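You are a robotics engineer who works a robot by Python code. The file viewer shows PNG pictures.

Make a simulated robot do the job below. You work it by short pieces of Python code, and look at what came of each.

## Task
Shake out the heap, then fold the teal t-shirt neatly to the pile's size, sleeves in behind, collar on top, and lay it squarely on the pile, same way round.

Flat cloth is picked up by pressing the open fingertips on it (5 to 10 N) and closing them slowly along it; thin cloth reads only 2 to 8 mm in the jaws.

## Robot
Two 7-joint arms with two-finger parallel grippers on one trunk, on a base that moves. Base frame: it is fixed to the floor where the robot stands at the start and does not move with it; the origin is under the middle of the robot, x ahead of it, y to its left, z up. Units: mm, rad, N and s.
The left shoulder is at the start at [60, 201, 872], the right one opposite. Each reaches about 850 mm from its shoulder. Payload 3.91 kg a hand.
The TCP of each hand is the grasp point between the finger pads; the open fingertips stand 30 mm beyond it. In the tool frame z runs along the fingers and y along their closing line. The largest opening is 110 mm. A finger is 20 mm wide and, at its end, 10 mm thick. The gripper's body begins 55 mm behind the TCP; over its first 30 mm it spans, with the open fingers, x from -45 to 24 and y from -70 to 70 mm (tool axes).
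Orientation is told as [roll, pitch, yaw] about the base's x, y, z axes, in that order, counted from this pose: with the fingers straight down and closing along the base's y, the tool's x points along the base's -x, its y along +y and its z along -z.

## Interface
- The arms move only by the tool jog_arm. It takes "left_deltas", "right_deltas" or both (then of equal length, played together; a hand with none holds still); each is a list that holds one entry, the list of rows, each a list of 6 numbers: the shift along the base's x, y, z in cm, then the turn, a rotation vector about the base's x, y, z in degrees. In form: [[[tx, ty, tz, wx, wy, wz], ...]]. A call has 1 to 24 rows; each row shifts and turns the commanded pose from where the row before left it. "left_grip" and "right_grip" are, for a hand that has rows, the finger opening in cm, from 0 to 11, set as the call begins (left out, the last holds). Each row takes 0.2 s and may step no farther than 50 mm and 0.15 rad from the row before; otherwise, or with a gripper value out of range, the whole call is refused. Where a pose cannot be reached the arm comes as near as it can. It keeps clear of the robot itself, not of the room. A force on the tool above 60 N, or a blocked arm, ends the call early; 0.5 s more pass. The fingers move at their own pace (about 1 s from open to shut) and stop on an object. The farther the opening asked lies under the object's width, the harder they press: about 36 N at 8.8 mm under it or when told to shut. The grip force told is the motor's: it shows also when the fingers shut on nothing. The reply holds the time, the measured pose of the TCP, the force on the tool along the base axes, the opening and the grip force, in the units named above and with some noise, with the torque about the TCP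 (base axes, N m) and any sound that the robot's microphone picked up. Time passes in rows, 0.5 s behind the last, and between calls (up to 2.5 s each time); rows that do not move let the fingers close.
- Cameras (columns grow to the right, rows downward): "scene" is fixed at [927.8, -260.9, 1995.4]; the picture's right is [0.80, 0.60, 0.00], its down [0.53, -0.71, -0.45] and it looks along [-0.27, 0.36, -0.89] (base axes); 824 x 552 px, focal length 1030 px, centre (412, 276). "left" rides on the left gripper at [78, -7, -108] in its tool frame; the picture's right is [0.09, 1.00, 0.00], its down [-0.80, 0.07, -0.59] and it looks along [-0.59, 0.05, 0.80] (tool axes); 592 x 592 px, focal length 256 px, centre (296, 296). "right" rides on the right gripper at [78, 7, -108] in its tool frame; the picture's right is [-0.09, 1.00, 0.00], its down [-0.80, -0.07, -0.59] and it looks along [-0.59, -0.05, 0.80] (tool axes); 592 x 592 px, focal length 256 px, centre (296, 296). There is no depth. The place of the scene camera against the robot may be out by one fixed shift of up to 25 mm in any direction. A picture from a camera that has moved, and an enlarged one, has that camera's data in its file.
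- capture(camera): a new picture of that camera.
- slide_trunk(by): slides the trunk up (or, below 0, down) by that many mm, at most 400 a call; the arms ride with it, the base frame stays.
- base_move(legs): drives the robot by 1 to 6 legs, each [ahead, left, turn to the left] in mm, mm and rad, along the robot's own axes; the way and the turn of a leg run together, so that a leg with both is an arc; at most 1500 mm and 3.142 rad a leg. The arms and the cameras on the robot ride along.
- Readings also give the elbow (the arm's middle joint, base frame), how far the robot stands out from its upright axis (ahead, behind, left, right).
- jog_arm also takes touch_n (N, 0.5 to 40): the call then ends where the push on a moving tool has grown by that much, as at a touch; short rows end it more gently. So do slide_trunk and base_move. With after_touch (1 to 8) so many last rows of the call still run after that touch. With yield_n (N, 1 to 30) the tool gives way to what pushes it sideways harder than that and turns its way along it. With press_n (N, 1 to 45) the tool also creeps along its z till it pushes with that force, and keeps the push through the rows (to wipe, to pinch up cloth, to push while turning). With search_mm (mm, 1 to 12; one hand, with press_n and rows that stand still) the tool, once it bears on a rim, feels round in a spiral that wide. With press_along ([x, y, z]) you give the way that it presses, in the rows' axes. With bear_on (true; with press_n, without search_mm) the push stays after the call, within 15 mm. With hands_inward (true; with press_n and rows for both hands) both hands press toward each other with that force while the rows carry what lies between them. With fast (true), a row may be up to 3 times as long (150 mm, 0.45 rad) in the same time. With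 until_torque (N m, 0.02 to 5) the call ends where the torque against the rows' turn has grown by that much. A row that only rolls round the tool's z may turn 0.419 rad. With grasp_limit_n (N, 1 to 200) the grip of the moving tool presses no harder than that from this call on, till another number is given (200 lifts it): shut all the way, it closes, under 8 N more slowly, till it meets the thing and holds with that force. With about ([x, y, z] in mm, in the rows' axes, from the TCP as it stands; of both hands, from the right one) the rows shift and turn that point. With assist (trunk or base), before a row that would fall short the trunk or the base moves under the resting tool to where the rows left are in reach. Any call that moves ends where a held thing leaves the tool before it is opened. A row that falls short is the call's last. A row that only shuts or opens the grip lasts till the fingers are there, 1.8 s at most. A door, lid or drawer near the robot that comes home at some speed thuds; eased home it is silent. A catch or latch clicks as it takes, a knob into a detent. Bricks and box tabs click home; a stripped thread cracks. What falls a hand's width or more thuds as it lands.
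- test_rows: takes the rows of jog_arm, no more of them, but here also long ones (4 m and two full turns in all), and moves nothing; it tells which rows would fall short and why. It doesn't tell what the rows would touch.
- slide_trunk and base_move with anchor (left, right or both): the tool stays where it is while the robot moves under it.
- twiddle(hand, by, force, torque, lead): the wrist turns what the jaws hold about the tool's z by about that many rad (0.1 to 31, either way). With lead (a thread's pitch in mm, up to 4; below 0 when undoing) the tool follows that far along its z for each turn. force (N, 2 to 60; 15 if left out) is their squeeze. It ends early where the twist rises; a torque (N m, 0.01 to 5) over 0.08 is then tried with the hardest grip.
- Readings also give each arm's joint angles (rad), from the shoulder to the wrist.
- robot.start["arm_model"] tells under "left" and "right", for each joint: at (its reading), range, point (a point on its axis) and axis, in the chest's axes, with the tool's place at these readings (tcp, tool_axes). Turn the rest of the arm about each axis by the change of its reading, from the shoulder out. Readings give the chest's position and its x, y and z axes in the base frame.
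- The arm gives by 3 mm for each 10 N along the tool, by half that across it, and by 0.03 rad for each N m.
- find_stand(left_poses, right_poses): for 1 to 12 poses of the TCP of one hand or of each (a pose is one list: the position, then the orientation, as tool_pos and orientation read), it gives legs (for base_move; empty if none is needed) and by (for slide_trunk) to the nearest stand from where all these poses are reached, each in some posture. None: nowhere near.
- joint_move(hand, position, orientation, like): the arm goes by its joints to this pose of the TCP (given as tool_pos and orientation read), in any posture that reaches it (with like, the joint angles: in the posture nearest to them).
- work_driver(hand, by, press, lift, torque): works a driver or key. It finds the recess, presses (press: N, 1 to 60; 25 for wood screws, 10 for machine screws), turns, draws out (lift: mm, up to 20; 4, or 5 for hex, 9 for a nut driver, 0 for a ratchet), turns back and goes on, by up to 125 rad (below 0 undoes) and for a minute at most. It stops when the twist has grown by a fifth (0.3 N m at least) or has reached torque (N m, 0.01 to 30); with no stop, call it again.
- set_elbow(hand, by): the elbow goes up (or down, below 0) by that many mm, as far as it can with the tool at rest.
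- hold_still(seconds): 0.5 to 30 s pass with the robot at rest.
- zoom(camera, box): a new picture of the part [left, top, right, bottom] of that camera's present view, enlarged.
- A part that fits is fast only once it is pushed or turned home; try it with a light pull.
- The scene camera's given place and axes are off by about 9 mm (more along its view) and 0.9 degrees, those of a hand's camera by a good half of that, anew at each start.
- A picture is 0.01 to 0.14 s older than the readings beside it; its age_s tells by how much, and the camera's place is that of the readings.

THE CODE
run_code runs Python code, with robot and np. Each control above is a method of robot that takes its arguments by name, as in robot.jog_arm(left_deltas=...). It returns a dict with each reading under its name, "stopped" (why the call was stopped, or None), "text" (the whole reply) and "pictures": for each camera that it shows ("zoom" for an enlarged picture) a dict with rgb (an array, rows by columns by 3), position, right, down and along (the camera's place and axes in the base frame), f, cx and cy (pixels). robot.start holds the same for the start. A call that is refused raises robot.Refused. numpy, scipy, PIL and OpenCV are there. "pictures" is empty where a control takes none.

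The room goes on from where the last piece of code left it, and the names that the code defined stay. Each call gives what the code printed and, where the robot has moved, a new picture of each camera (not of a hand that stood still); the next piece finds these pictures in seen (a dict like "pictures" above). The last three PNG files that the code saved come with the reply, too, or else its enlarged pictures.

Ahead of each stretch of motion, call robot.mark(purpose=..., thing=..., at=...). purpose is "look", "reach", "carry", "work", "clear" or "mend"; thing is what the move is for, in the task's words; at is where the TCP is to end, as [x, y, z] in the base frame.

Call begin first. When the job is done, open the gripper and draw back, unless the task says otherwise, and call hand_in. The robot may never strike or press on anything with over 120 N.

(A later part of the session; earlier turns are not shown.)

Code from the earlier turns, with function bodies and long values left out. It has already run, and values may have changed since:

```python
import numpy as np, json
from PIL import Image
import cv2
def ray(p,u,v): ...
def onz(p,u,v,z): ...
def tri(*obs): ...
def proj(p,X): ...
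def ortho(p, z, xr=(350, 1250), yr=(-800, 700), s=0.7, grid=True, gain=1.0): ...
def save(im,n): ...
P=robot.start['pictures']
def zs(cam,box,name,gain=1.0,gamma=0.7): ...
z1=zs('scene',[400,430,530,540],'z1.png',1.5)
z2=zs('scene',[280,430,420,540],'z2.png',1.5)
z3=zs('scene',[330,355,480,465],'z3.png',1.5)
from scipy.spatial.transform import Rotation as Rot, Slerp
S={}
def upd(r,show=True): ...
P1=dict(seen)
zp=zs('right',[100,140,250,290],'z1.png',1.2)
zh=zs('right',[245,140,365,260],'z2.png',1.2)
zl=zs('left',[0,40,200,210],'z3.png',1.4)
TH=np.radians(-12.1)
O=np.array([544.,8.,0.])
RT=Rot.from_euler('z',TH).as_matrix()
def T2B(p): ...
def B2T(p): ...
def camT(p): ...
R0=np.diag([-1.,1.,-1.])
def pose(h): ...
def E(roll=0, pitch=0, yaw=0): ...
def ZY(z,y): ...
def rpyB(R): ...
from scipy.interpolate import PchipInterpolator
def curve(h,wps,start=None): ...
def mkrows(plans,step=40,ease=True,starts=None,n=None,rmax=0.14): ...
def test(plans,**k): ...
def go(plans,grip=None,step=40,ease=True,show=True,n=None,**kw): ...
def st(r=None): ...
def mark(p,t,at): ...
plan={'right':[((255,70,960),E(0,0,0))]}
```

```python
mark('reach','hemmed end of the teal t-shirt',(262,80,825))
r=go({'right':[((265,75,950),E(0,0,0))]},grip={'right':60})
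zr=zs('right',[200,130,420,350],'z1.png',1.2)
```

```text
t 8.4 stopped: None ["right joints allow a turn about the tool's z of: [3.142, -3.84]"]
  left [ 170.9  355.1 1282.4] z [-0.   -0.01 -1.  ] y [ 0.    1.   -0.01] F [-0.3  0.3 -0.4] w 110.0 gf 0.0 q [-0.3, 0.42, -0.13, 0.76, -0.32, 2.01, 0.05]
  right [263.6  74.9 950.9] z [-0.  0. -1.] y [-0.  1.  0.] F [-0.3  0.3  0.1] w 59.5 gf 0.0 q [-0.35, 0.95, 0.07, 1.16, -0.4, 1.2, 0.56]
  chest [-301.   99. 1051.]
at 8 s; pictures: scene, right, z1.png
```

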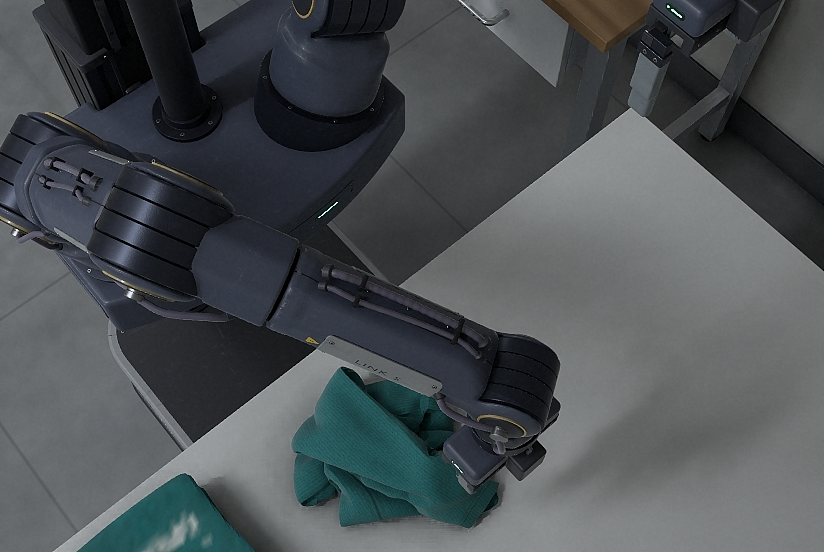

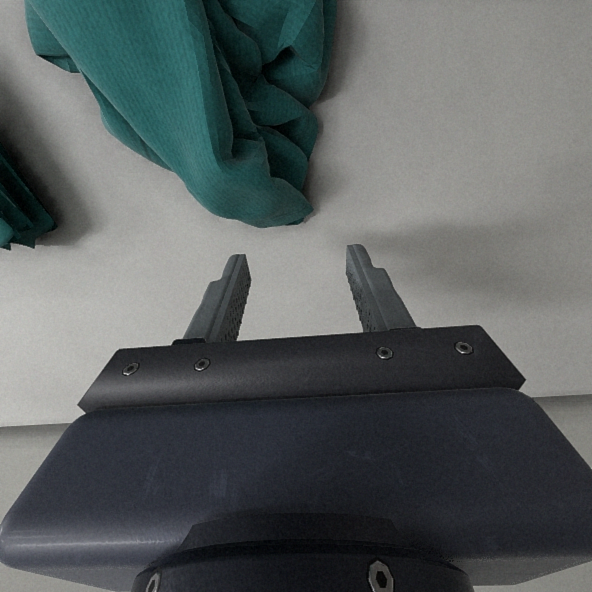

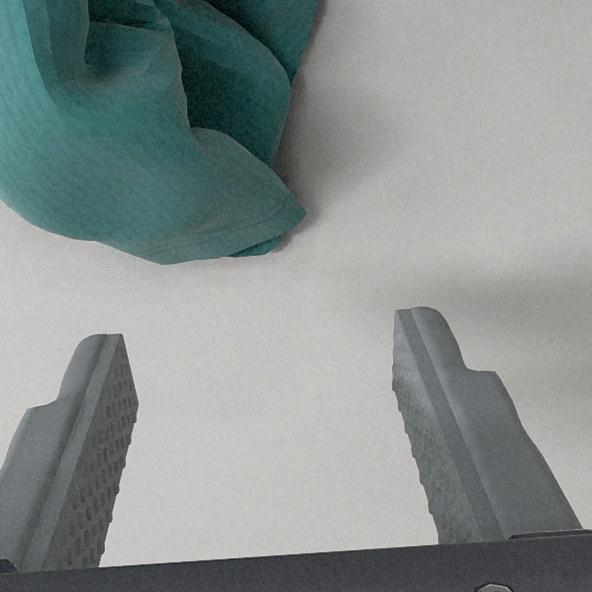

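```python
def triT(*o):
    X,e=tri(*o); return np.round(B2T(X),1),e
print('tip',triT((zh,479,528),(zl,521,502),(zr,306,213)))
print('under',triT((zh,458,543),(zl,513,516),(zr,275,251)))
print('other corner',triT((zl,456,513),(zr,162,264)))
print('pile corner',triT((zp,545,441),(zl,158,456),(seen['right'],59,227)))
print('heap corner',triT((zh,61,303),(zl,178,263),(seen['right'],35,55)))
print([np.round(B2T(onz(z1,*a,828))) for a in [(583,265),(433,493),(580,345)]])
```

```text
tip (array([270.3,  93.2, 800.9]), array([0.4, 0.3, 0.7]))
under (array([283.7,  82.2, 793.8]), array([2.4, 0. , 2.4]))
other corner (array([289.4,  33.8, 784.3]), array([1., 1.]))
pile corner (array([ 262.2, -168. ,  800.3]), array([1.2, 2.7, 3.4]))
heap corner (array([140.3, -96.2, 808.3]), array([0.2, 3.6, 3.6]))
[array([255., 105., 828.]), array([271.,  44., 828.]), array([268.,  92., 828.])]
at 8 s; pictures: none, as the robot has not moved
```

```python
r=go({'right':[((266,79,848),E(0,0,0))]},grip={'right':50},show=False)
r=go({'right':[((266,79,812),E(0,0,0))]},step=5,ease=False,touch_n=5)
```

```text
t 11.2 stopped: stopped in row 5 (right hand): the force on the tool changed by as much as was asked; the commanded pose now lies on the row's line, as far along as the tool got ["right joints allow a turn about the tool's z of: [3.142, -3.84]", "stopped in row 5 (right hand): the force on the tool changed by as much as was asked; the commanded pose now lies on the row's line, as far along as the tool got"]
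  left [ 170.8  355.2 1282.3] z [-0.   -0.01 -1.  ] y [ 0.    1.   -0.01] F [-0.4  0.3 -0.3] w 110.0 gf 0.1 q [-0.3, 0.42, -0.13, 0.76, -0.32, 2.01, 0.05]
  right [266.1  79.  836.1] z [ 0. -0. -1.] y [-0.  1. -0.] F [-0.1  0.5  3.1] w 50.5 gf 0.0 q [-0.31, 1.14, 0.02, 1.19, -0.43, 0.98, 0.59]
  chest [-302.   99. 1051.]
at 11 s; pictures: scene, right
```

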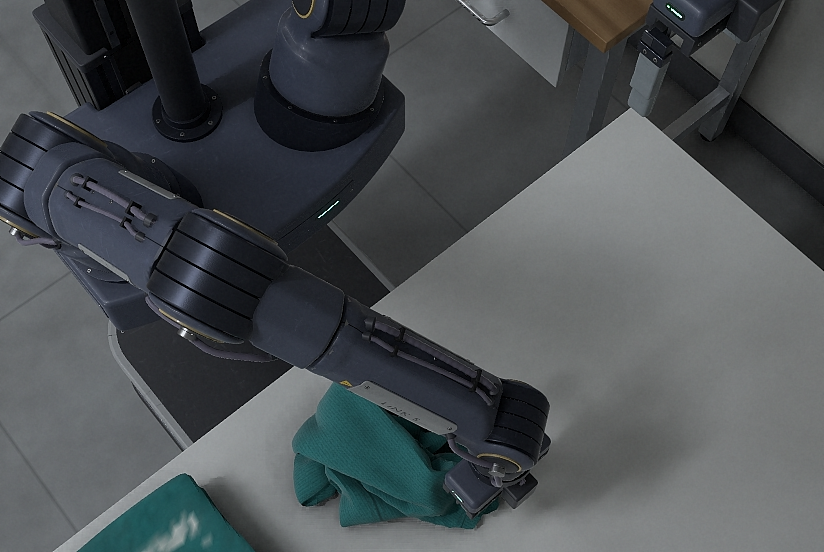

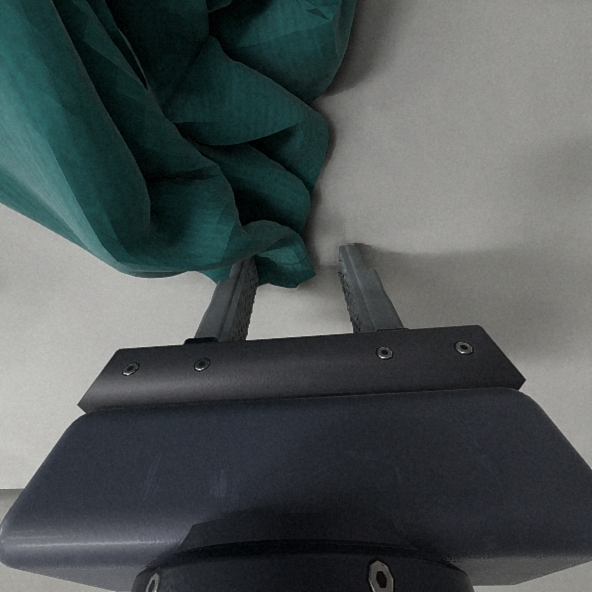

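```python
Z6=[0,0,0,0,0,0]
def pinch(hands,n=8,press=7,lim=35):
    a={}
    for h in hands: a[h+'_deltas']=[[Z6]*n]; a[h+'_grip']=0
    r=upd(robot.jog_arm(press_n=press,grasp_limit_n=lim,**a),False); st(r); return r
r=pinch(['right'],n=9)
zr=zs('right',[200,170,400,370],'z1.png',1.2)
```

```text
t 14.2 stopped: None ["right joints allow a turn about the tool's z of: [3.142, -3.84]"]
  left [ 170.8  355.2 1282.4] z [-0.   -0.01 -1.  ] y [ 0.    1.   -0.01] F [-0.5  0.2 -0.3] w 110.0 gf 0.1 q [-0.3, 0.42, -0.13, 0.76, -0.32, 2.01, 0.05]
  right [266.7  79.3 835.7] z [ 0.  0. -1.] y [-0.  1.  0.] F [ 0.7 -0.   6.8] w 3.3 gf 35.8 q [-0.3, 1.14, 0.02, 1.18, -0.43, 0.98, 0.59]
  chest [-302.   99. 1051.]
at 14 s; pictures: scene, right, z1.png
```

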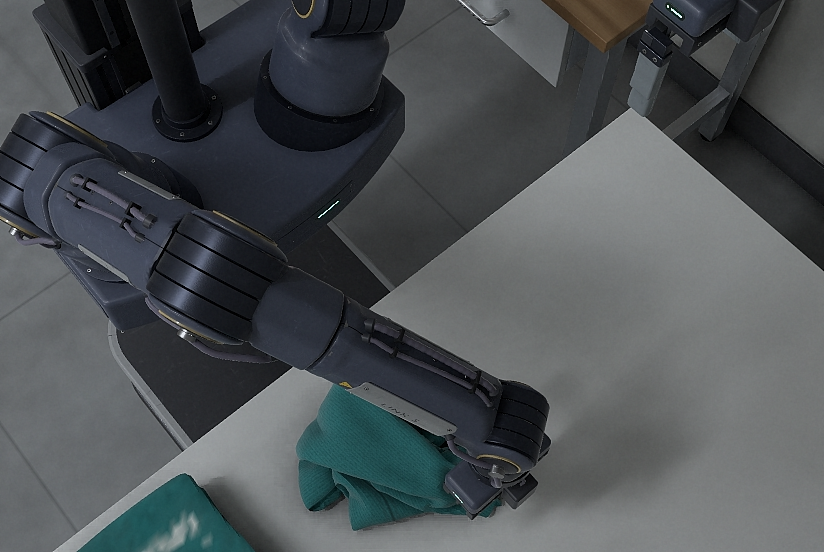

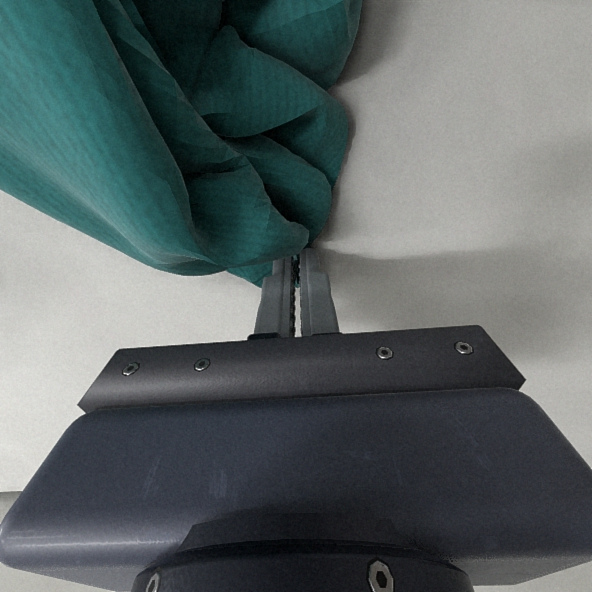

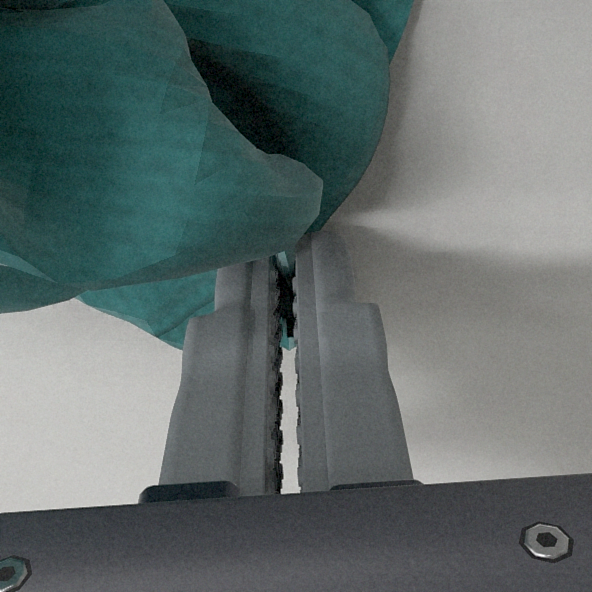

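```python
RL=E(0,-62,-60)
print(RL[:,2])
plan={'right':[((255,82,1000),E(0,-8,0)),((235,90,1280),E(0,-55,12)),((225,95,1500),E(0,-88,25))],
      'left':[((150,375,1260),E(0,-15,-12)),((110,385,1200),E(0,-42,-38)),((70,370,1150),RL)]}
test(plan)
```

```text
[ 0.4414738  -0.76465505 -0.46947156]
17 rows; every row is in reach
at 14 s; pictures: scene
```

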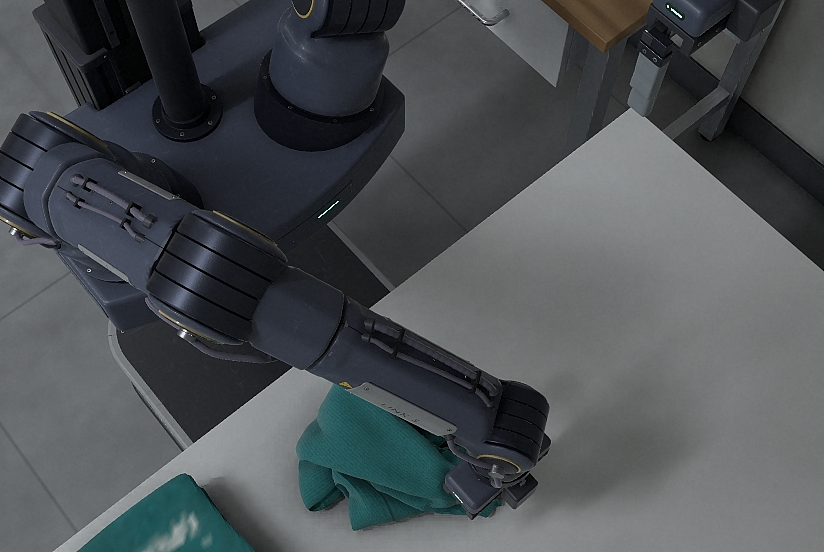

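```python
mark('work','shake out the heap: lift the teal t-shirt',(225,95,1500))
r=go(plan,grip={'left':70},step=36)
```

```text
t 19.1 stopped: None ["left joints allow a turn about the tool's z of: [1.222, -4.887]", "right joints allow a turn about the tool's z of: [3.665, -3.491]"]
  left [  68.3  369.2 1150.8] z [ 0.45 -0.76 -0.47] y [0.86 0.51 0.  ] F [-0.2  0.4 -0.2] w 70.0 gf 0.0 q [-0.23, -0.16, -0.7, 1.93, 0.71, 1.24, -1.83]
  right [ 224.6   95.2 1496.6] z [ 0.91  0.42 -0.04] y [-0.42  0.91  0.  ] F [-0.4 -0.1 -0.3] w 3.3 gf 35.5 q [-0.7, 0.23, 0.06, 1.16, -0.8, 0.51, 0.46]
  chest [-303.   99. 1051.]
at 19 s; pictures: scene, right, left
```

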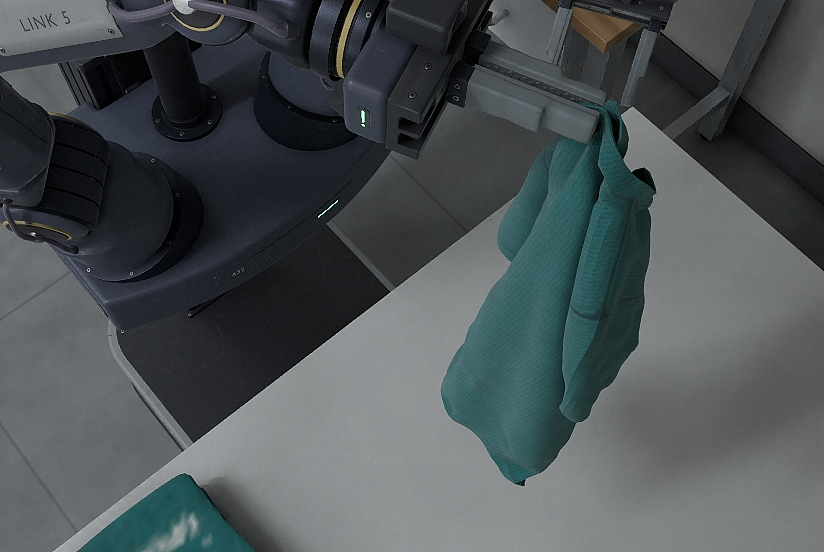

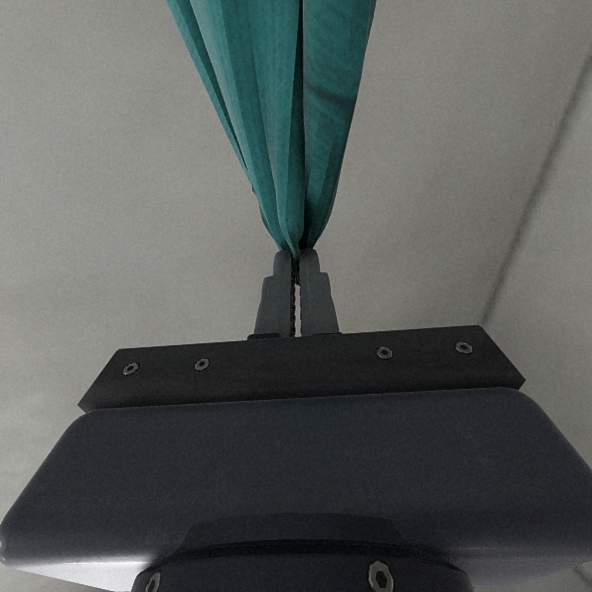

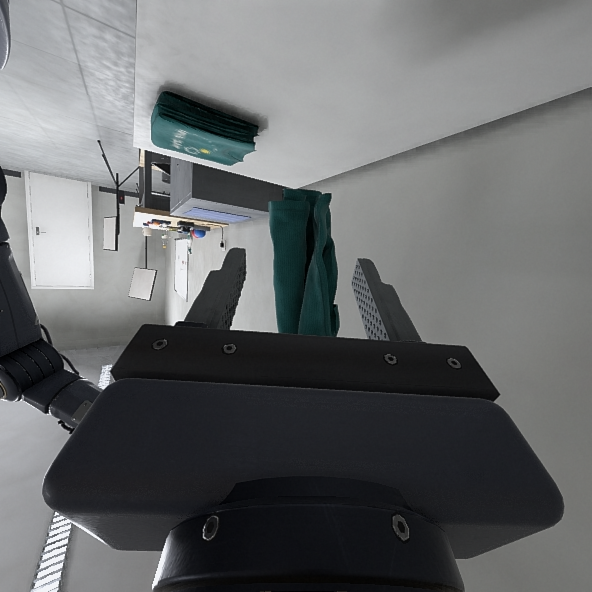

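```python
P2=dict(seen)
za=zs('scene',[480,80,740,290],'z1.png',1.5)
zb=zs('scene',[420,260,700,500],'z2.png',1.5)
zc=zs('left',[220,175,390,345],'z3.png',2.0)
save(np.array(Image.open('z3.png'))[::-1,::-1],'z3.png')
```

```text
at 20 s; pictures: z1.png, z2.png, z3.png
```

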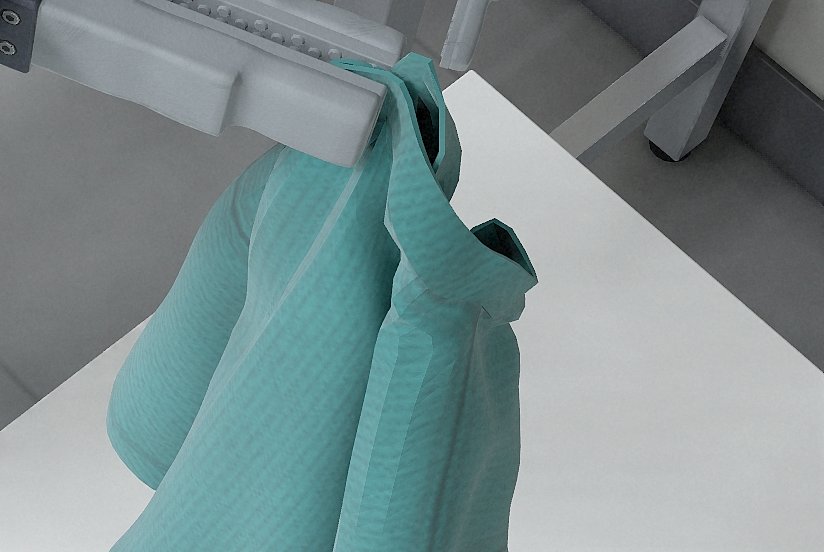

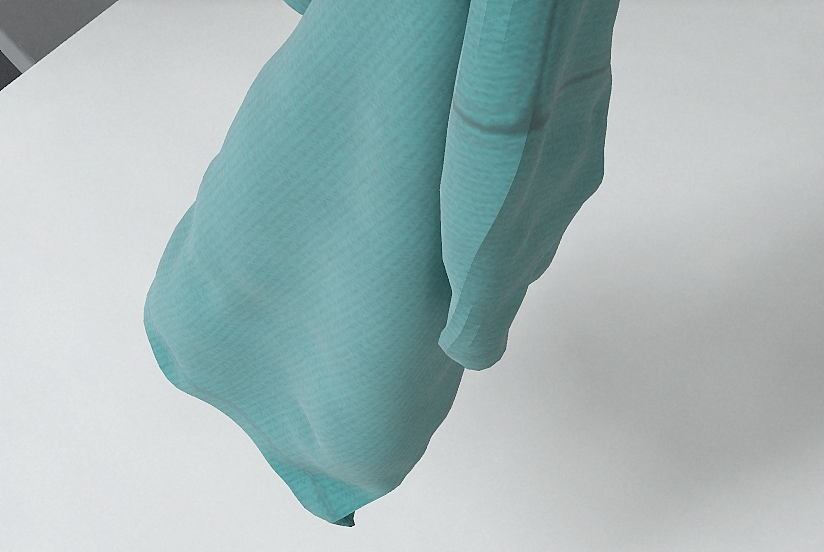

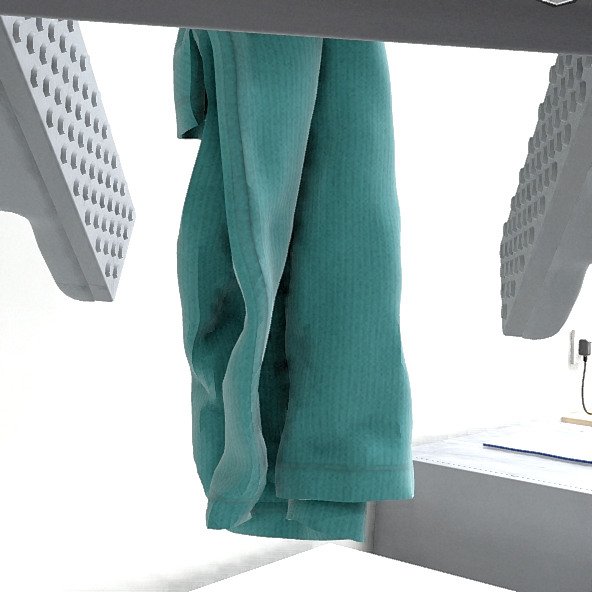

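```python
def fingers(h,p=None,R=None,w=None):
    if p is None: p,R=pose(h)
    if w is None: w=S[h+'_grip_width']
    out=[]
    for s in(-1,1):
        c=[[x,s*(w/2+t),z] for z in(30,0) for x,t in((-10,0),(10,0),(10,10),(-10,10))]
        out.append(np.array(c)@R.T+p)
    return out
def draw(im,cam,boxes,col=(255,0,0)):
    for b in boxes:
        uv=np.round(proj(camT(cam),b)[0]).astype(int)
        for i,j in[(0,1),(1,2),(2,3),(3,0),(0,4),(1,5),(2,6),(3,7)]: cv2.line(im,tuple(map(int,uv[i])),tuple(map(int,uv[j])),col,1)
    return im
def br(p,gain=1.5,g=.7): return (255*np.clip(p['rgb']/255.*gain,0,1)**g).astype('u1')
zz=zs('scene',[520,0,700,150],'z1.png')
save(draw(br(zz),zz,fingers('right')+fingers('left')),'z1.png')
def up(p,box,k=5):
    l,t,r_,b=box; q=dict(p); q['rgb']=cv2.resize(p['rgb'][t:b,l:r_],None,fx=k,fy=k,interpolation=cv2.INTER_CUBIC); q['f']=p['f']*k;q['cx']=(p['cx']-l)*k;q['cy']=(p['cy']-t)*k; return q
def posefrom(r,h): return B2T(r[h+'_tool_pos']),RT.T@Rot.from_euler('xyz',r[h+'_orientation']).as_matrix()@R0
q1=up(P1['scene'],[170,130,380,300],4)
save(draw(br(q1),q1,fingers('right',*posefrom({'right_tool_pos':[601.4,-8,1280],'right_orientation':[0,.002,-.211]},'right'),110)),'z2.png')
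q2=up(P['scene'],[280,0,440,130],5)
save(draw(br(q2),q2,fingers('left',*posefrom(robot.start,'left'),110)),'z3.png')
```

```text
at 20 s; pictures: z1.png, z2.png, z3.png
```

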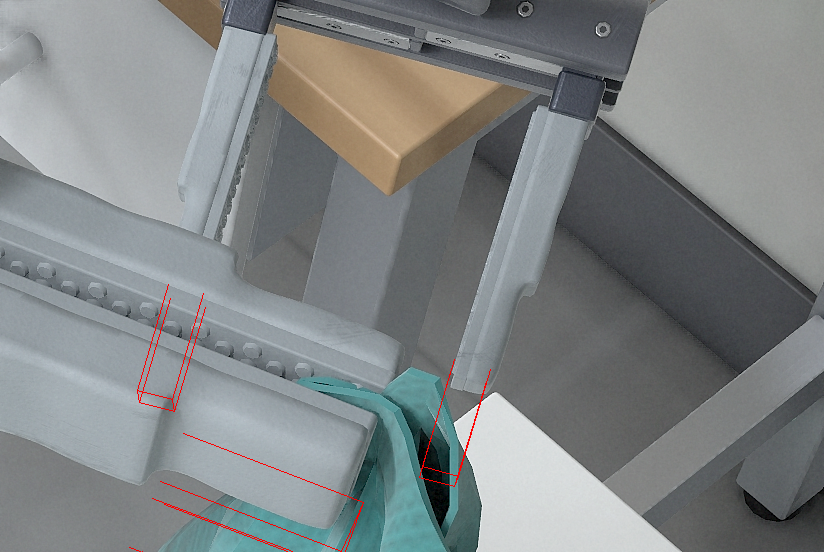

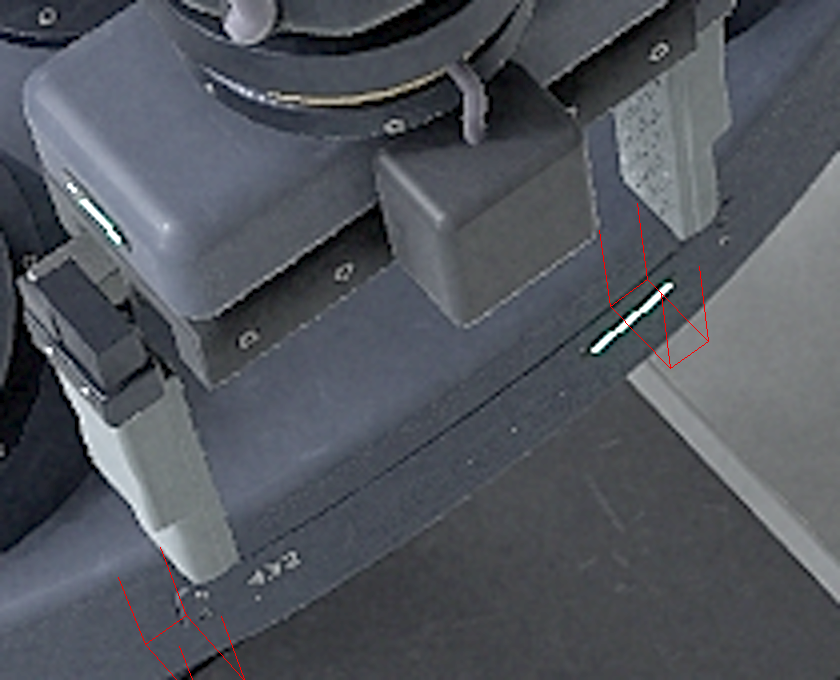

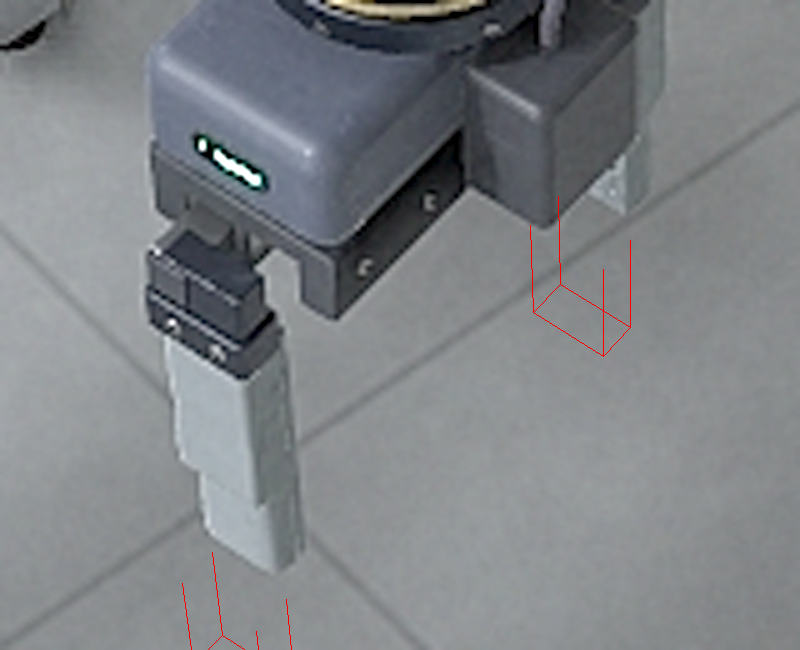

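```python
from scipy.optimize import least_squares
SC0=P['scene']
def topx(q,u,v):
    o,d=ray(q,u,v); return proj(SC0,o+1000*d)[0]
fr1=fingers('right',*posefrom({'right_tool_pos':[601.4,-8,1280],'right_orientation':[0,.002,-.211]},'right'),110)
fl0=fingers('left',*posefrom(robot.start,'left'),110)
frn=fingers('right');fln=fingers('left')
C=[(fr1[1][0],topx(q1,683,241)),(fr1[1][1],topx(q1,622,183)),(fr1[0][0],topx(q1,240,562)),
   (fl0[1][0],topx(q2,626,217)),(fl0[0][0],topx(q2,304,548)),
   (frn[0][0],topx(zz,376,416)),(fln[1][0],topx(zz,452,378)),
   (np.array([270.3,93.2,803]),topx(z1,583,265)),(np.array([140.3,-96.2,808.3]),topx(z2,172,379)),
   (B2T(onz(P1['left'],447,59,801)),np.array([632.5,107])),(B2T([607.7,30.3,856]),topx(z3,92,60))]
def fix(q,x):
    q=dict(q);R_=Rot.from_rotvec(x[3:]).as_matrix();q['position']=np.array(q['position'])+x[:3]
    for k in('right','down','along'): q[k]=R_@np.array(q[k])
    return q
def res(x): 
    c=fix(SC0,x); return np.r_[np.concatenate([proj(c,T2B(X))[0]-uv for X,uv in C]),x[:3]/25,x[3:]/.02]
sol=least_squares(res,np.zeros(6),loss='soft_l1');XS=sol.x;print(np.round(XS[:3],1),np.degrees(XS[3:]).round(2));print(res(XS)[:-6].reshape(-1,2).round(1))
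def sc(q): return fix(q,XS)
save(ortho(camT(sc(P1['scene'])),802,xr=(-50,750),yr=(-650,650),s=.7,gain=1.3),'o1.png')
zr=zs('right',[150,0,420,270],'z2.png',2.2)
save(np.array(Image.open('z2.png'))[::-1,::-1],'z2.png')
```

```text
[  0.9  -9.9 -19. ] [-0.25 -0.58  0.26]
[[-0.5  1. ]
 [-0.5 -0.4]
 [ 1.8 -1. ]
 [-1.4  0.4]
 [-0.  -0.7]
 [ 0.3  0.5]
 [-1.9 -2.9]
 [ 1.   1.2]
 [-1.2 -1. ]
 [ 1.   0.7]
 [ 1.1  0.5]]
at 20 s; pictures: o1.png, z2.png
```

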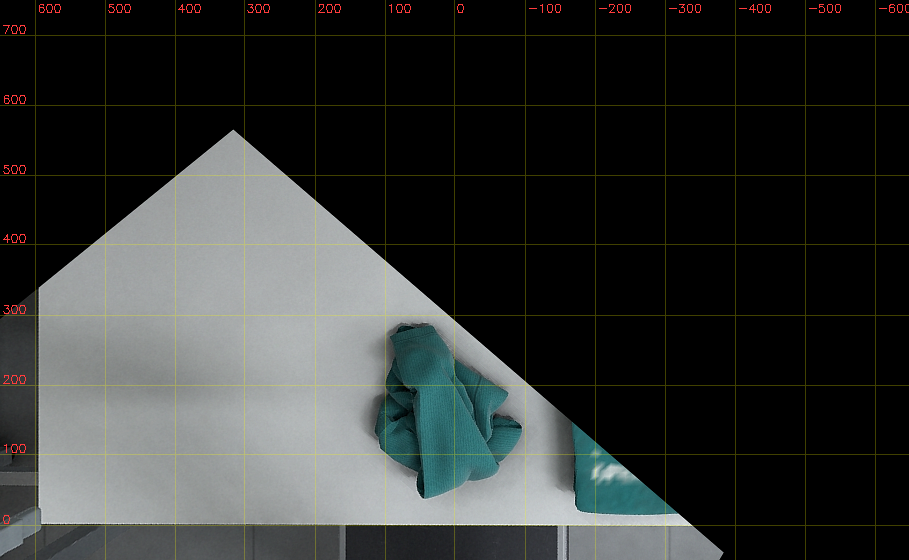

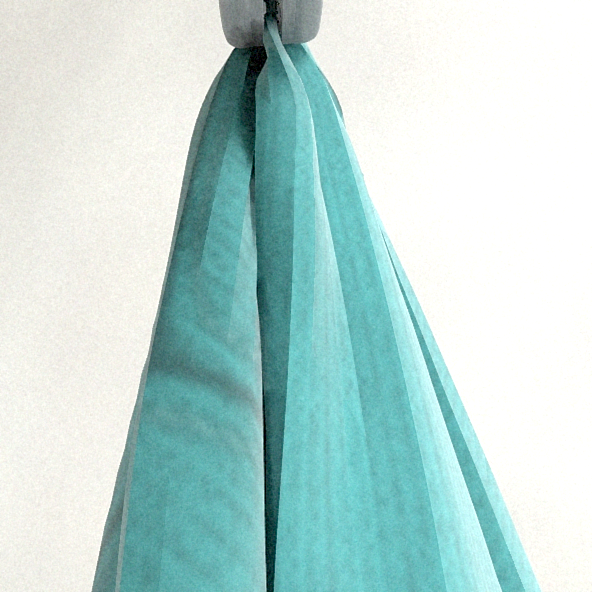

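```python
F=lambda u,v:(592-u,592-v)
print('far sleeve end',triT((sc(zb),475,369),(zc,*F(190,138))))
print('hem',triT((sc(zb),353,524),(zc,*F(207,527))),triT((sc(zb),165,375),(zc,*F(363,541))),triT((sc(zb),145,320),(zc,*F(363,541))))
def along(q,u,v,zs_): return [np.round(B2T(onz(q,u,v,z))).tolist() for z in zs_]
print('collar tip',along(sc(za),537,283,(1460,1440,1420,1400)))
print('far seam',along(sc(zb),540,127,(1360,1340,1320,1300,1280)))
print('near seam',along(sc(za),237,200,(1420,1400,1380,1360)))
print('near seam',triT((sc(za),240,215),(zr,*F(200,385))),triT((sc(za),240,215),(zr,*F(250,405))))
print('near sleeve end',along(sc(za),108,425,(1340,1300,1260,1220)))
for a in[(412,497),(280,498),(240,527),(363,541)]:
    o,d=ray(camT(zc),*F(*a)); print([np.round(o+d*t).tolist() for t in(400,450,500,550)])
```

```text
far sleeve end (array([ 343.3,   84.1, 1219.4]), array([10.3, 10.3]))
hem (array([ 324.7,   69. , 1002.1]), array([3., 3.])) (array([ 230.4,   51.7, 1011. ]), array([6.1, 6.1])) (array([ 214.6,   64. , 1016.4]), array([13.9, 13.9]))
collar tip [[294.0, 123.0, 1460.0], [288.0, 135.0, 1440.0], [283.0, 148.0, 1420.0], [278.0, 160.0, 1400.0]]
far seam [[316.0, 92.0, 1360.0], [312.0, 101.0, 1340.0], [308.0, 110.0, 1320.0], [304.0, 119.0, 1300.0], [300.0, 129.0, 1280.0]]
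near seam [[219.0, 109.0, 1420.0], [211.0, 120.0, 1400.0], [204.0, 131.0, 1380.0], [196.0, 142.0, 1360.0]]
near seam (array([ 219.5,  111.8, 1414.7]), array([1.9, 1.9])) (array([ 221.6,  108. , 1413.7]), array([2.2, 2.2]))
near sleeve end [[217.0, 77.0, 1340.0], [203.0, 94.0, 1300.0], [190.0, 111.0, 1260.0], [176.0, 128.0, 1220.0]]
[[172.0, 129.0, 1054.0], [194.0, 85.0, 1044.0], [216.0, 42.0, 1034.0], [238.0, -2.0, 1025.0]]
[[219.0, 158.0, 1049.0], [246.0, 118.0, 1039.0], [274.0, 78.0, 1028.0], [302.0, 38.0, 1018.0]]
[[230.0, 170.0, 1037.0], [259.0, 131.0, 1025.0], [288.0, 92.0, 1013.0], [317.0, 53.0, 1001.0]]
[[187.0, 142.0, 1036.0], [210.0, 100.0, 1023.0], [234.0, 57.0, 1011.0], [258.0, 15.0, 999.0]]
at 20 s; pictures: none, as the robot has not moved
```

```python
mark('reach','far shoulder of the teal t-shirt',(185,230,1195))
r=upd(robot.slide_trunk(by=80),False);st(r)
def tilt(R,axis,deg): return Rot.from_rotvec(np.radians(deg)*np.array(axis,float)/np.linalg.norm(axis)).as_matrix()@R
ax=(0.45,-0.89,0)   # tilts the fingers away from the right shoulder
plan={'right':[((205,115,1480),tilt(E(0,0,85),ax,45)),((185,135,1385),tilt(E(0,0,158),ax,12))],
      'left':[((100,385,1235),E(0,-66,-68)),((135,375,1240),E(0,-70,-75))]}
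print(plan['right'][1][1][:,2])
test(plan)
```

```text
t 21.8 stopped: None []
  left [  69.2  369.2 1229.6] z [ 0.45 -0.76 -0.47] y [0.86 0.5  0.  ] F [-0.3 -0.3 -0.2] w 70.0 gf 0.1 q [-0.24, -0.16, -0.72, 1.93, 0.71, 1.24, -1.83]
  right [ 224.9   94.8 1576.2] z [ 0.91  0.42 -0.04] y [-0.42  0.91  0.  ] F [-0.3 -0.3 -0.5] w 3.3 gf 36.3 q [-0.68, 0.22, 0.09, 1.16, -0.81, 0.52, 0.47]
  chest [-302.   99. 1131.]
[ 0.18554305  0.0938139  -0.9781476 ]
22 rows; every row is in reach
at 22 s; pictures: scene, right, left
```

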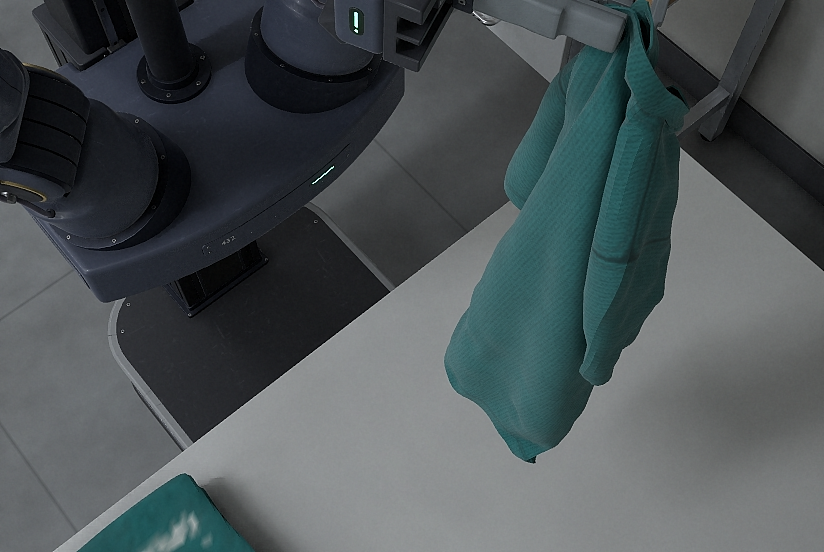

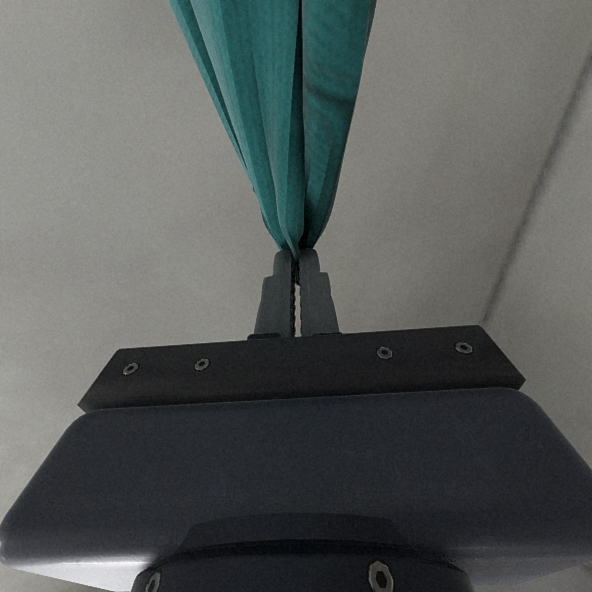

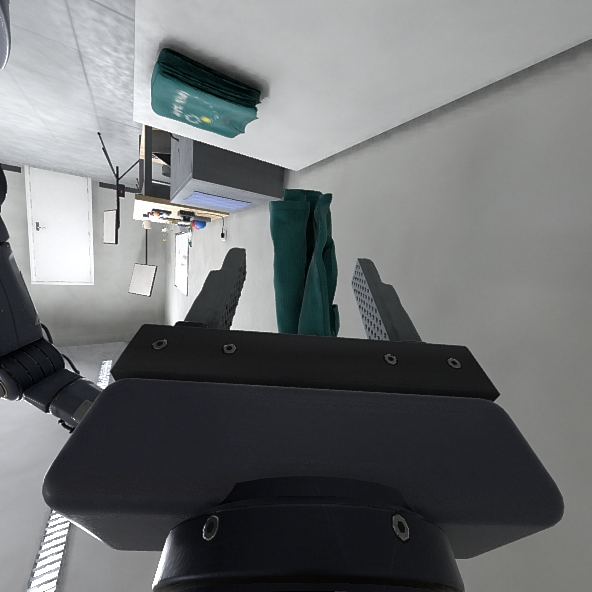

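```python
zd=zs('scene',[560,60,740,290],'z1.png',1.5)
r=go(plan,grip={'left':60},step=36)
zl=zs('left',[170,90,420,340],'z2.png',2.0); save(np.array(Image.open('z2.png'))[::-1,::-1],'z2.png')
```

```text
t 28.5 stopped: None ["left joints allow a turn about the tool's z of: [0.873, -5.236]", "right joints allow a turn about the tool's z of: [5.236, -0.873]"]
  left [ 135.4  375.2 1240.5] z [ 0.24 -0.91 -0.34] y [0.97 0.25 0.  ] F [-0.7  0.4 -0.3] w 60.0 gf 0.0 q [-0.11, 0.28, -0.77, 1.59, 1.01, 1.71, -2.09]
  right [ 184.3  135.2 1385.6] z [ 0.19  0.09 -0.98] y [-0.36 -0.92 -0.15] F [-0.1  0.6 -0.5] w 3.0 gf 36.5 q [-0.66, 0.8, 0.4, 0.41, -0.65, 1.99, -2.1]
  chest [-302.  100. 1131.]
at 29 s; pictures: scene, right, left, z1.png, z2.png
```

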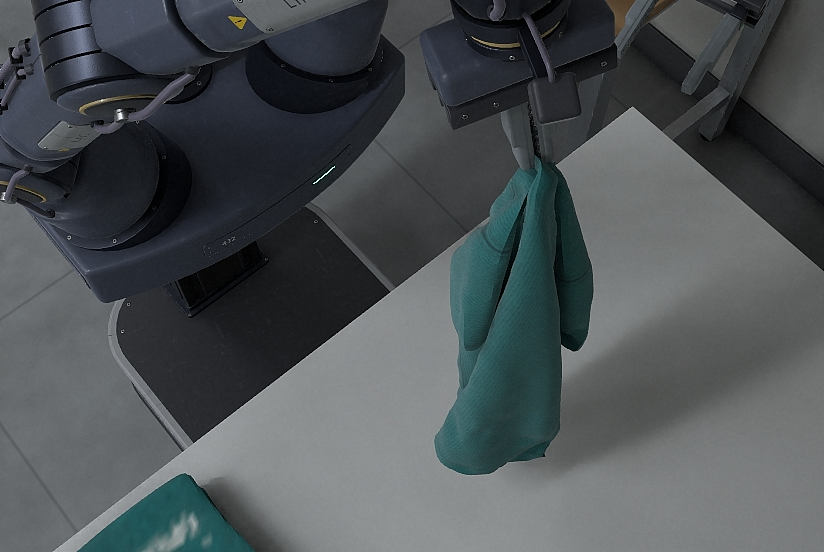

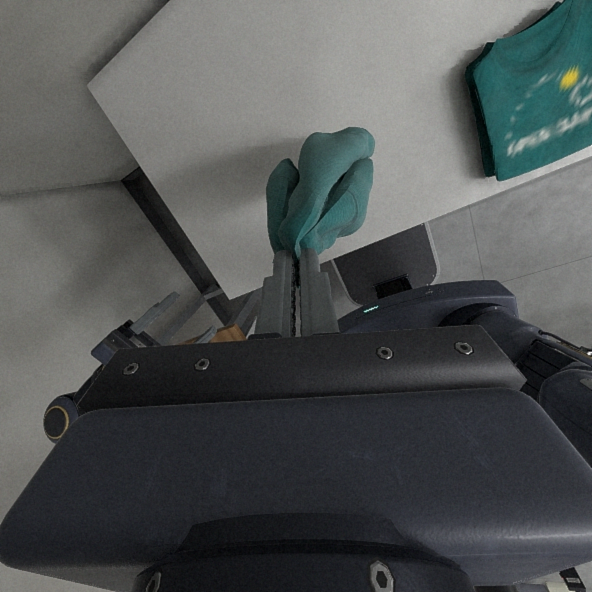

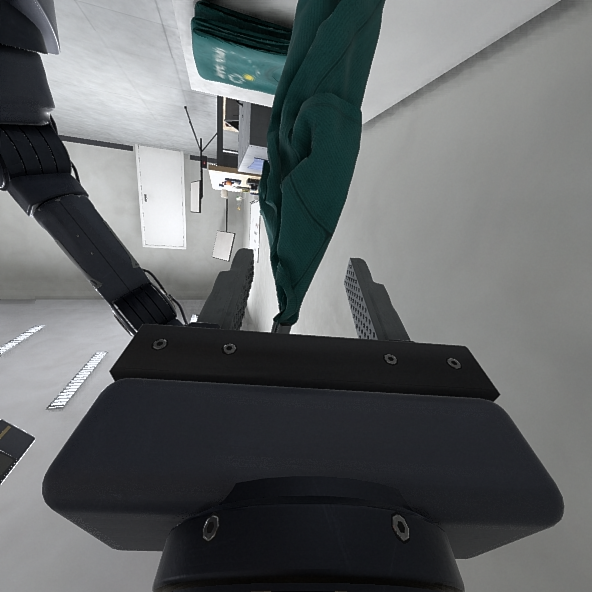

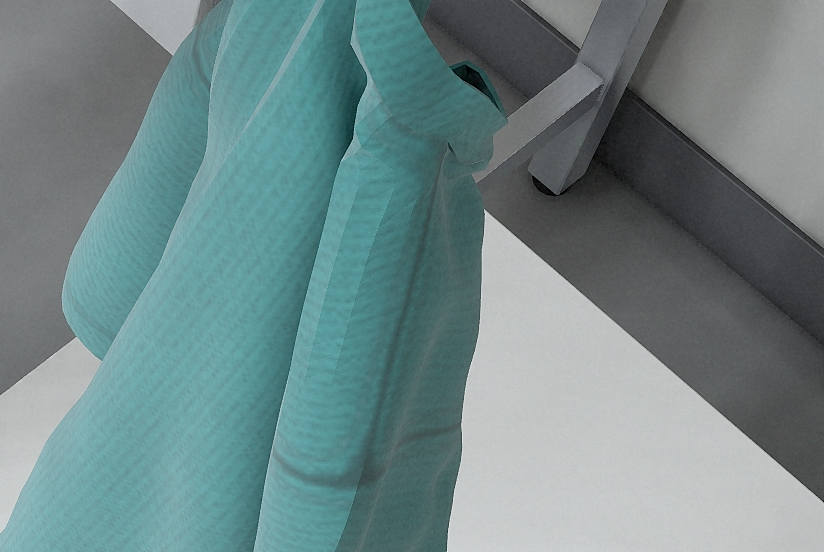

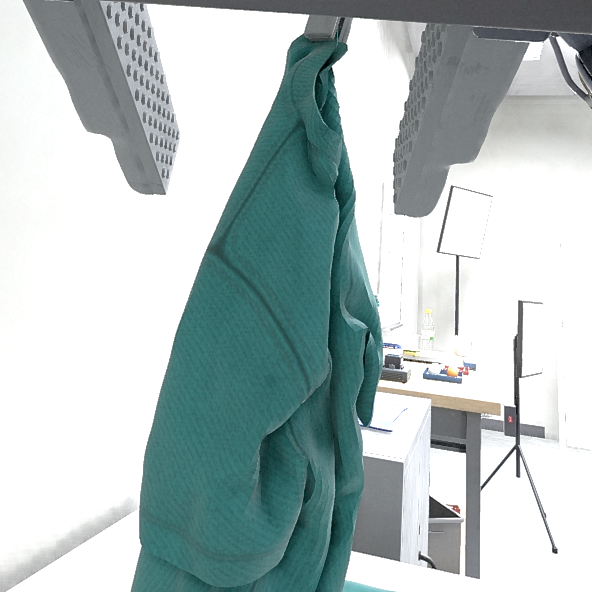

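```python
P3=dict(seen)
ze=zs('scene',[440,140,680,370],'z1.png',1.6)
zr=zs('right',[250,115,390,255],'z3.png',1.8)
o,d=ray(zl,*F(215,250))
for nm,q in(('z1.png',sc(ze)),('z3.png',zr)):
    im=np.array(Image.open(nm))
    for t in range(220,340,20):
        uv=proj(q,o+d*t)[0].astype(int);cv2.circle(im,tuple(map(int,uv)),2,(255,0,0),-1);cv2.putText(im,str(t),tuple(map(int,uv+3)),0,.35,(255,0,0),1)
    save(im,nm)
for t in range(220,340,20): print(t,np.round(B2T(o+d*t)))
```

```text
220 [ 185.  297. 1214.]
240 [ 193.  278. 1214.]
260 [ 201.  260. 1215.]
280 [ 209.  242. 1216.]
300 [ 217.  224. 1217.]
320 [ 225.  205. 1218.]
at 30 s; pictures: z1.png, z3.png
```

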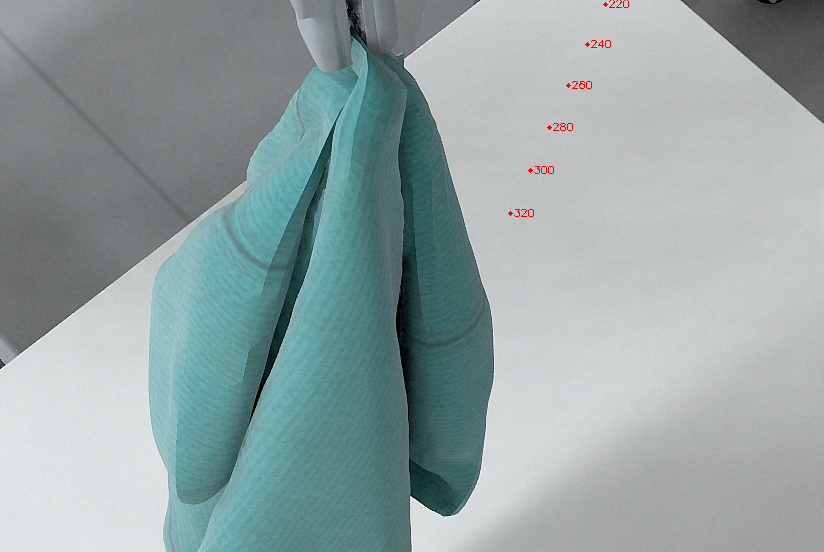

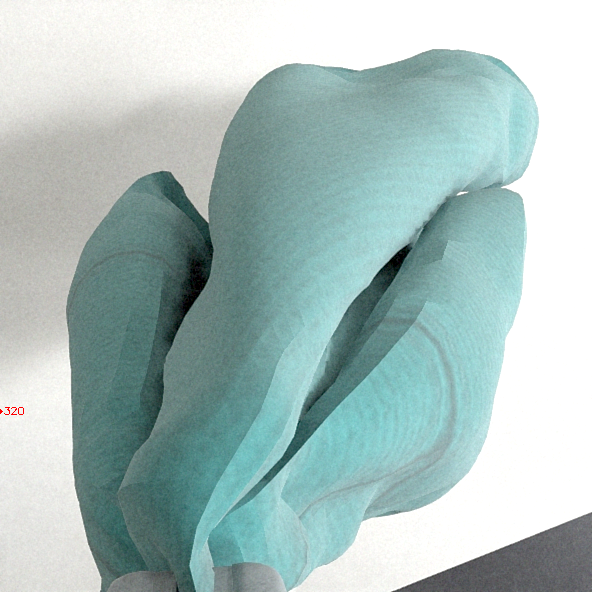

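```python
print(triT((zl,*F(215,250)),(sc(ze),487,300)),triT((zl,*F(215,250)),(zr,68,305)),triT((zl,*F(215,250)),(zr,68,305),(sc(ze),487,300)))
print('back of seam',triT((zr,140,253),(sc(ze),430,343)))
print('other shoulder',triT((zr,445,462),(sc(ze),228,215)))
for nm,q,(u,v) in(('scene',sc(ze),(487,300)),('right',zr,(68,305))):
    print(nm,along(q,u,v,(1240,1220,1200)))
print('collar tip',along(zl,*F(300,120),(1290,1300,1310,1320)))
```

```text
(array([ 241.5,  173.2, 1219.1]), array([2.4, 2.4])) (array([ 239. ,  174.9, 1219.2]), array([0.7, 0.7])) (array([ 240.5,  174.6, 1218.7]), array([2.1, 1.2, 2.9]))
back of seam (array([ 241. ,  154. , 1208.7]), array([2., 2.]))
other shoulder (array([ 182.1,  102.1, 1281.8]), array([1.6, 1.6]))
scene [[249.0, 164.0, 1240.0], [244.0, 174.0, 1220.0], [239.0, 183.0, 1200.0]]
right [[239.0, 169.0, 1240.0], [240.0, 175.0, 1220.0], [240.0, 181.0, 1200.0]]
collar tip [[189.0, 193.0, 1290.0], [200.0, 157.0, 1300.0], [211.0, 121.0, 1310.0], [222.0, 86.0, 1320.0]]
at 30 s; pictures: none, as the robot has not moved
```

```python
pr,Rr_=pose('right')
Rn=tilt(E(0,0,158+43),ax,12)
plan={'right':[((155,117,1386),Rn)],'left':[((186,290,1268),E(0,-65,-98))]}
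test(plan)
```

```text
7 rows; every row is in reach
at 30 s; pictures: scene
```

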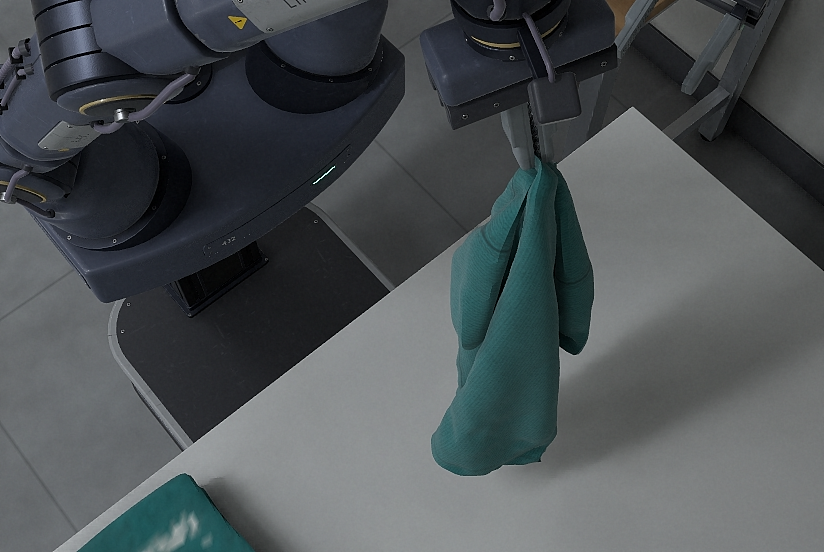

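```python
mark('reach','far shoulder of the teal t-shirt',(172,188,1222))
r=go(plan,grip={'left':64},step=30)
upd(robot.hold_still(seconds=1.0),False)
zl=zs('left',[170,60,450,340],'z2.png',2.0); save(np.array(Image.open('z2.png'))[::-1,::-1],'z2.png')
ze=zs('scene',[400,120,640,350],'z1.png',1.6)
zr=zs('right',[230,115,390,275],'z3.png',1.8)
```

```text
t 31.9 stopped: None ["left joints allow a turn about the tool's z of: [1.047, -4.887]", "right joints allow a turn about the tool's z of: [5.934, -0.349]"]
  left [ 185.4  289.3 1268.1] z [-0.12 -0.9  -0.42] y [ 0.99 -0.13 -0.  ] F [-0.3  0.3 -0.5] w 64.0 gf 0.1 q [-0.2, 0.52, -0.64, 1.22, 0.99, 1.91, -1.98]
  right [ 155.2  116.7 1386.4] z [ 0.18  0.09 -0.98] y [ 0.36 -0.93 -0.02] F [ 0.1  0.1 -0.3] w 2.9 gf 36.3 q [-0.57, 0.65, 0.51, 0.66, -0.64, 1.94, -2.75]
  chest [-301.   99. 1131.]
at 35 s; pictures: scene, right, left, z2.png, z1.png, z3.png
```

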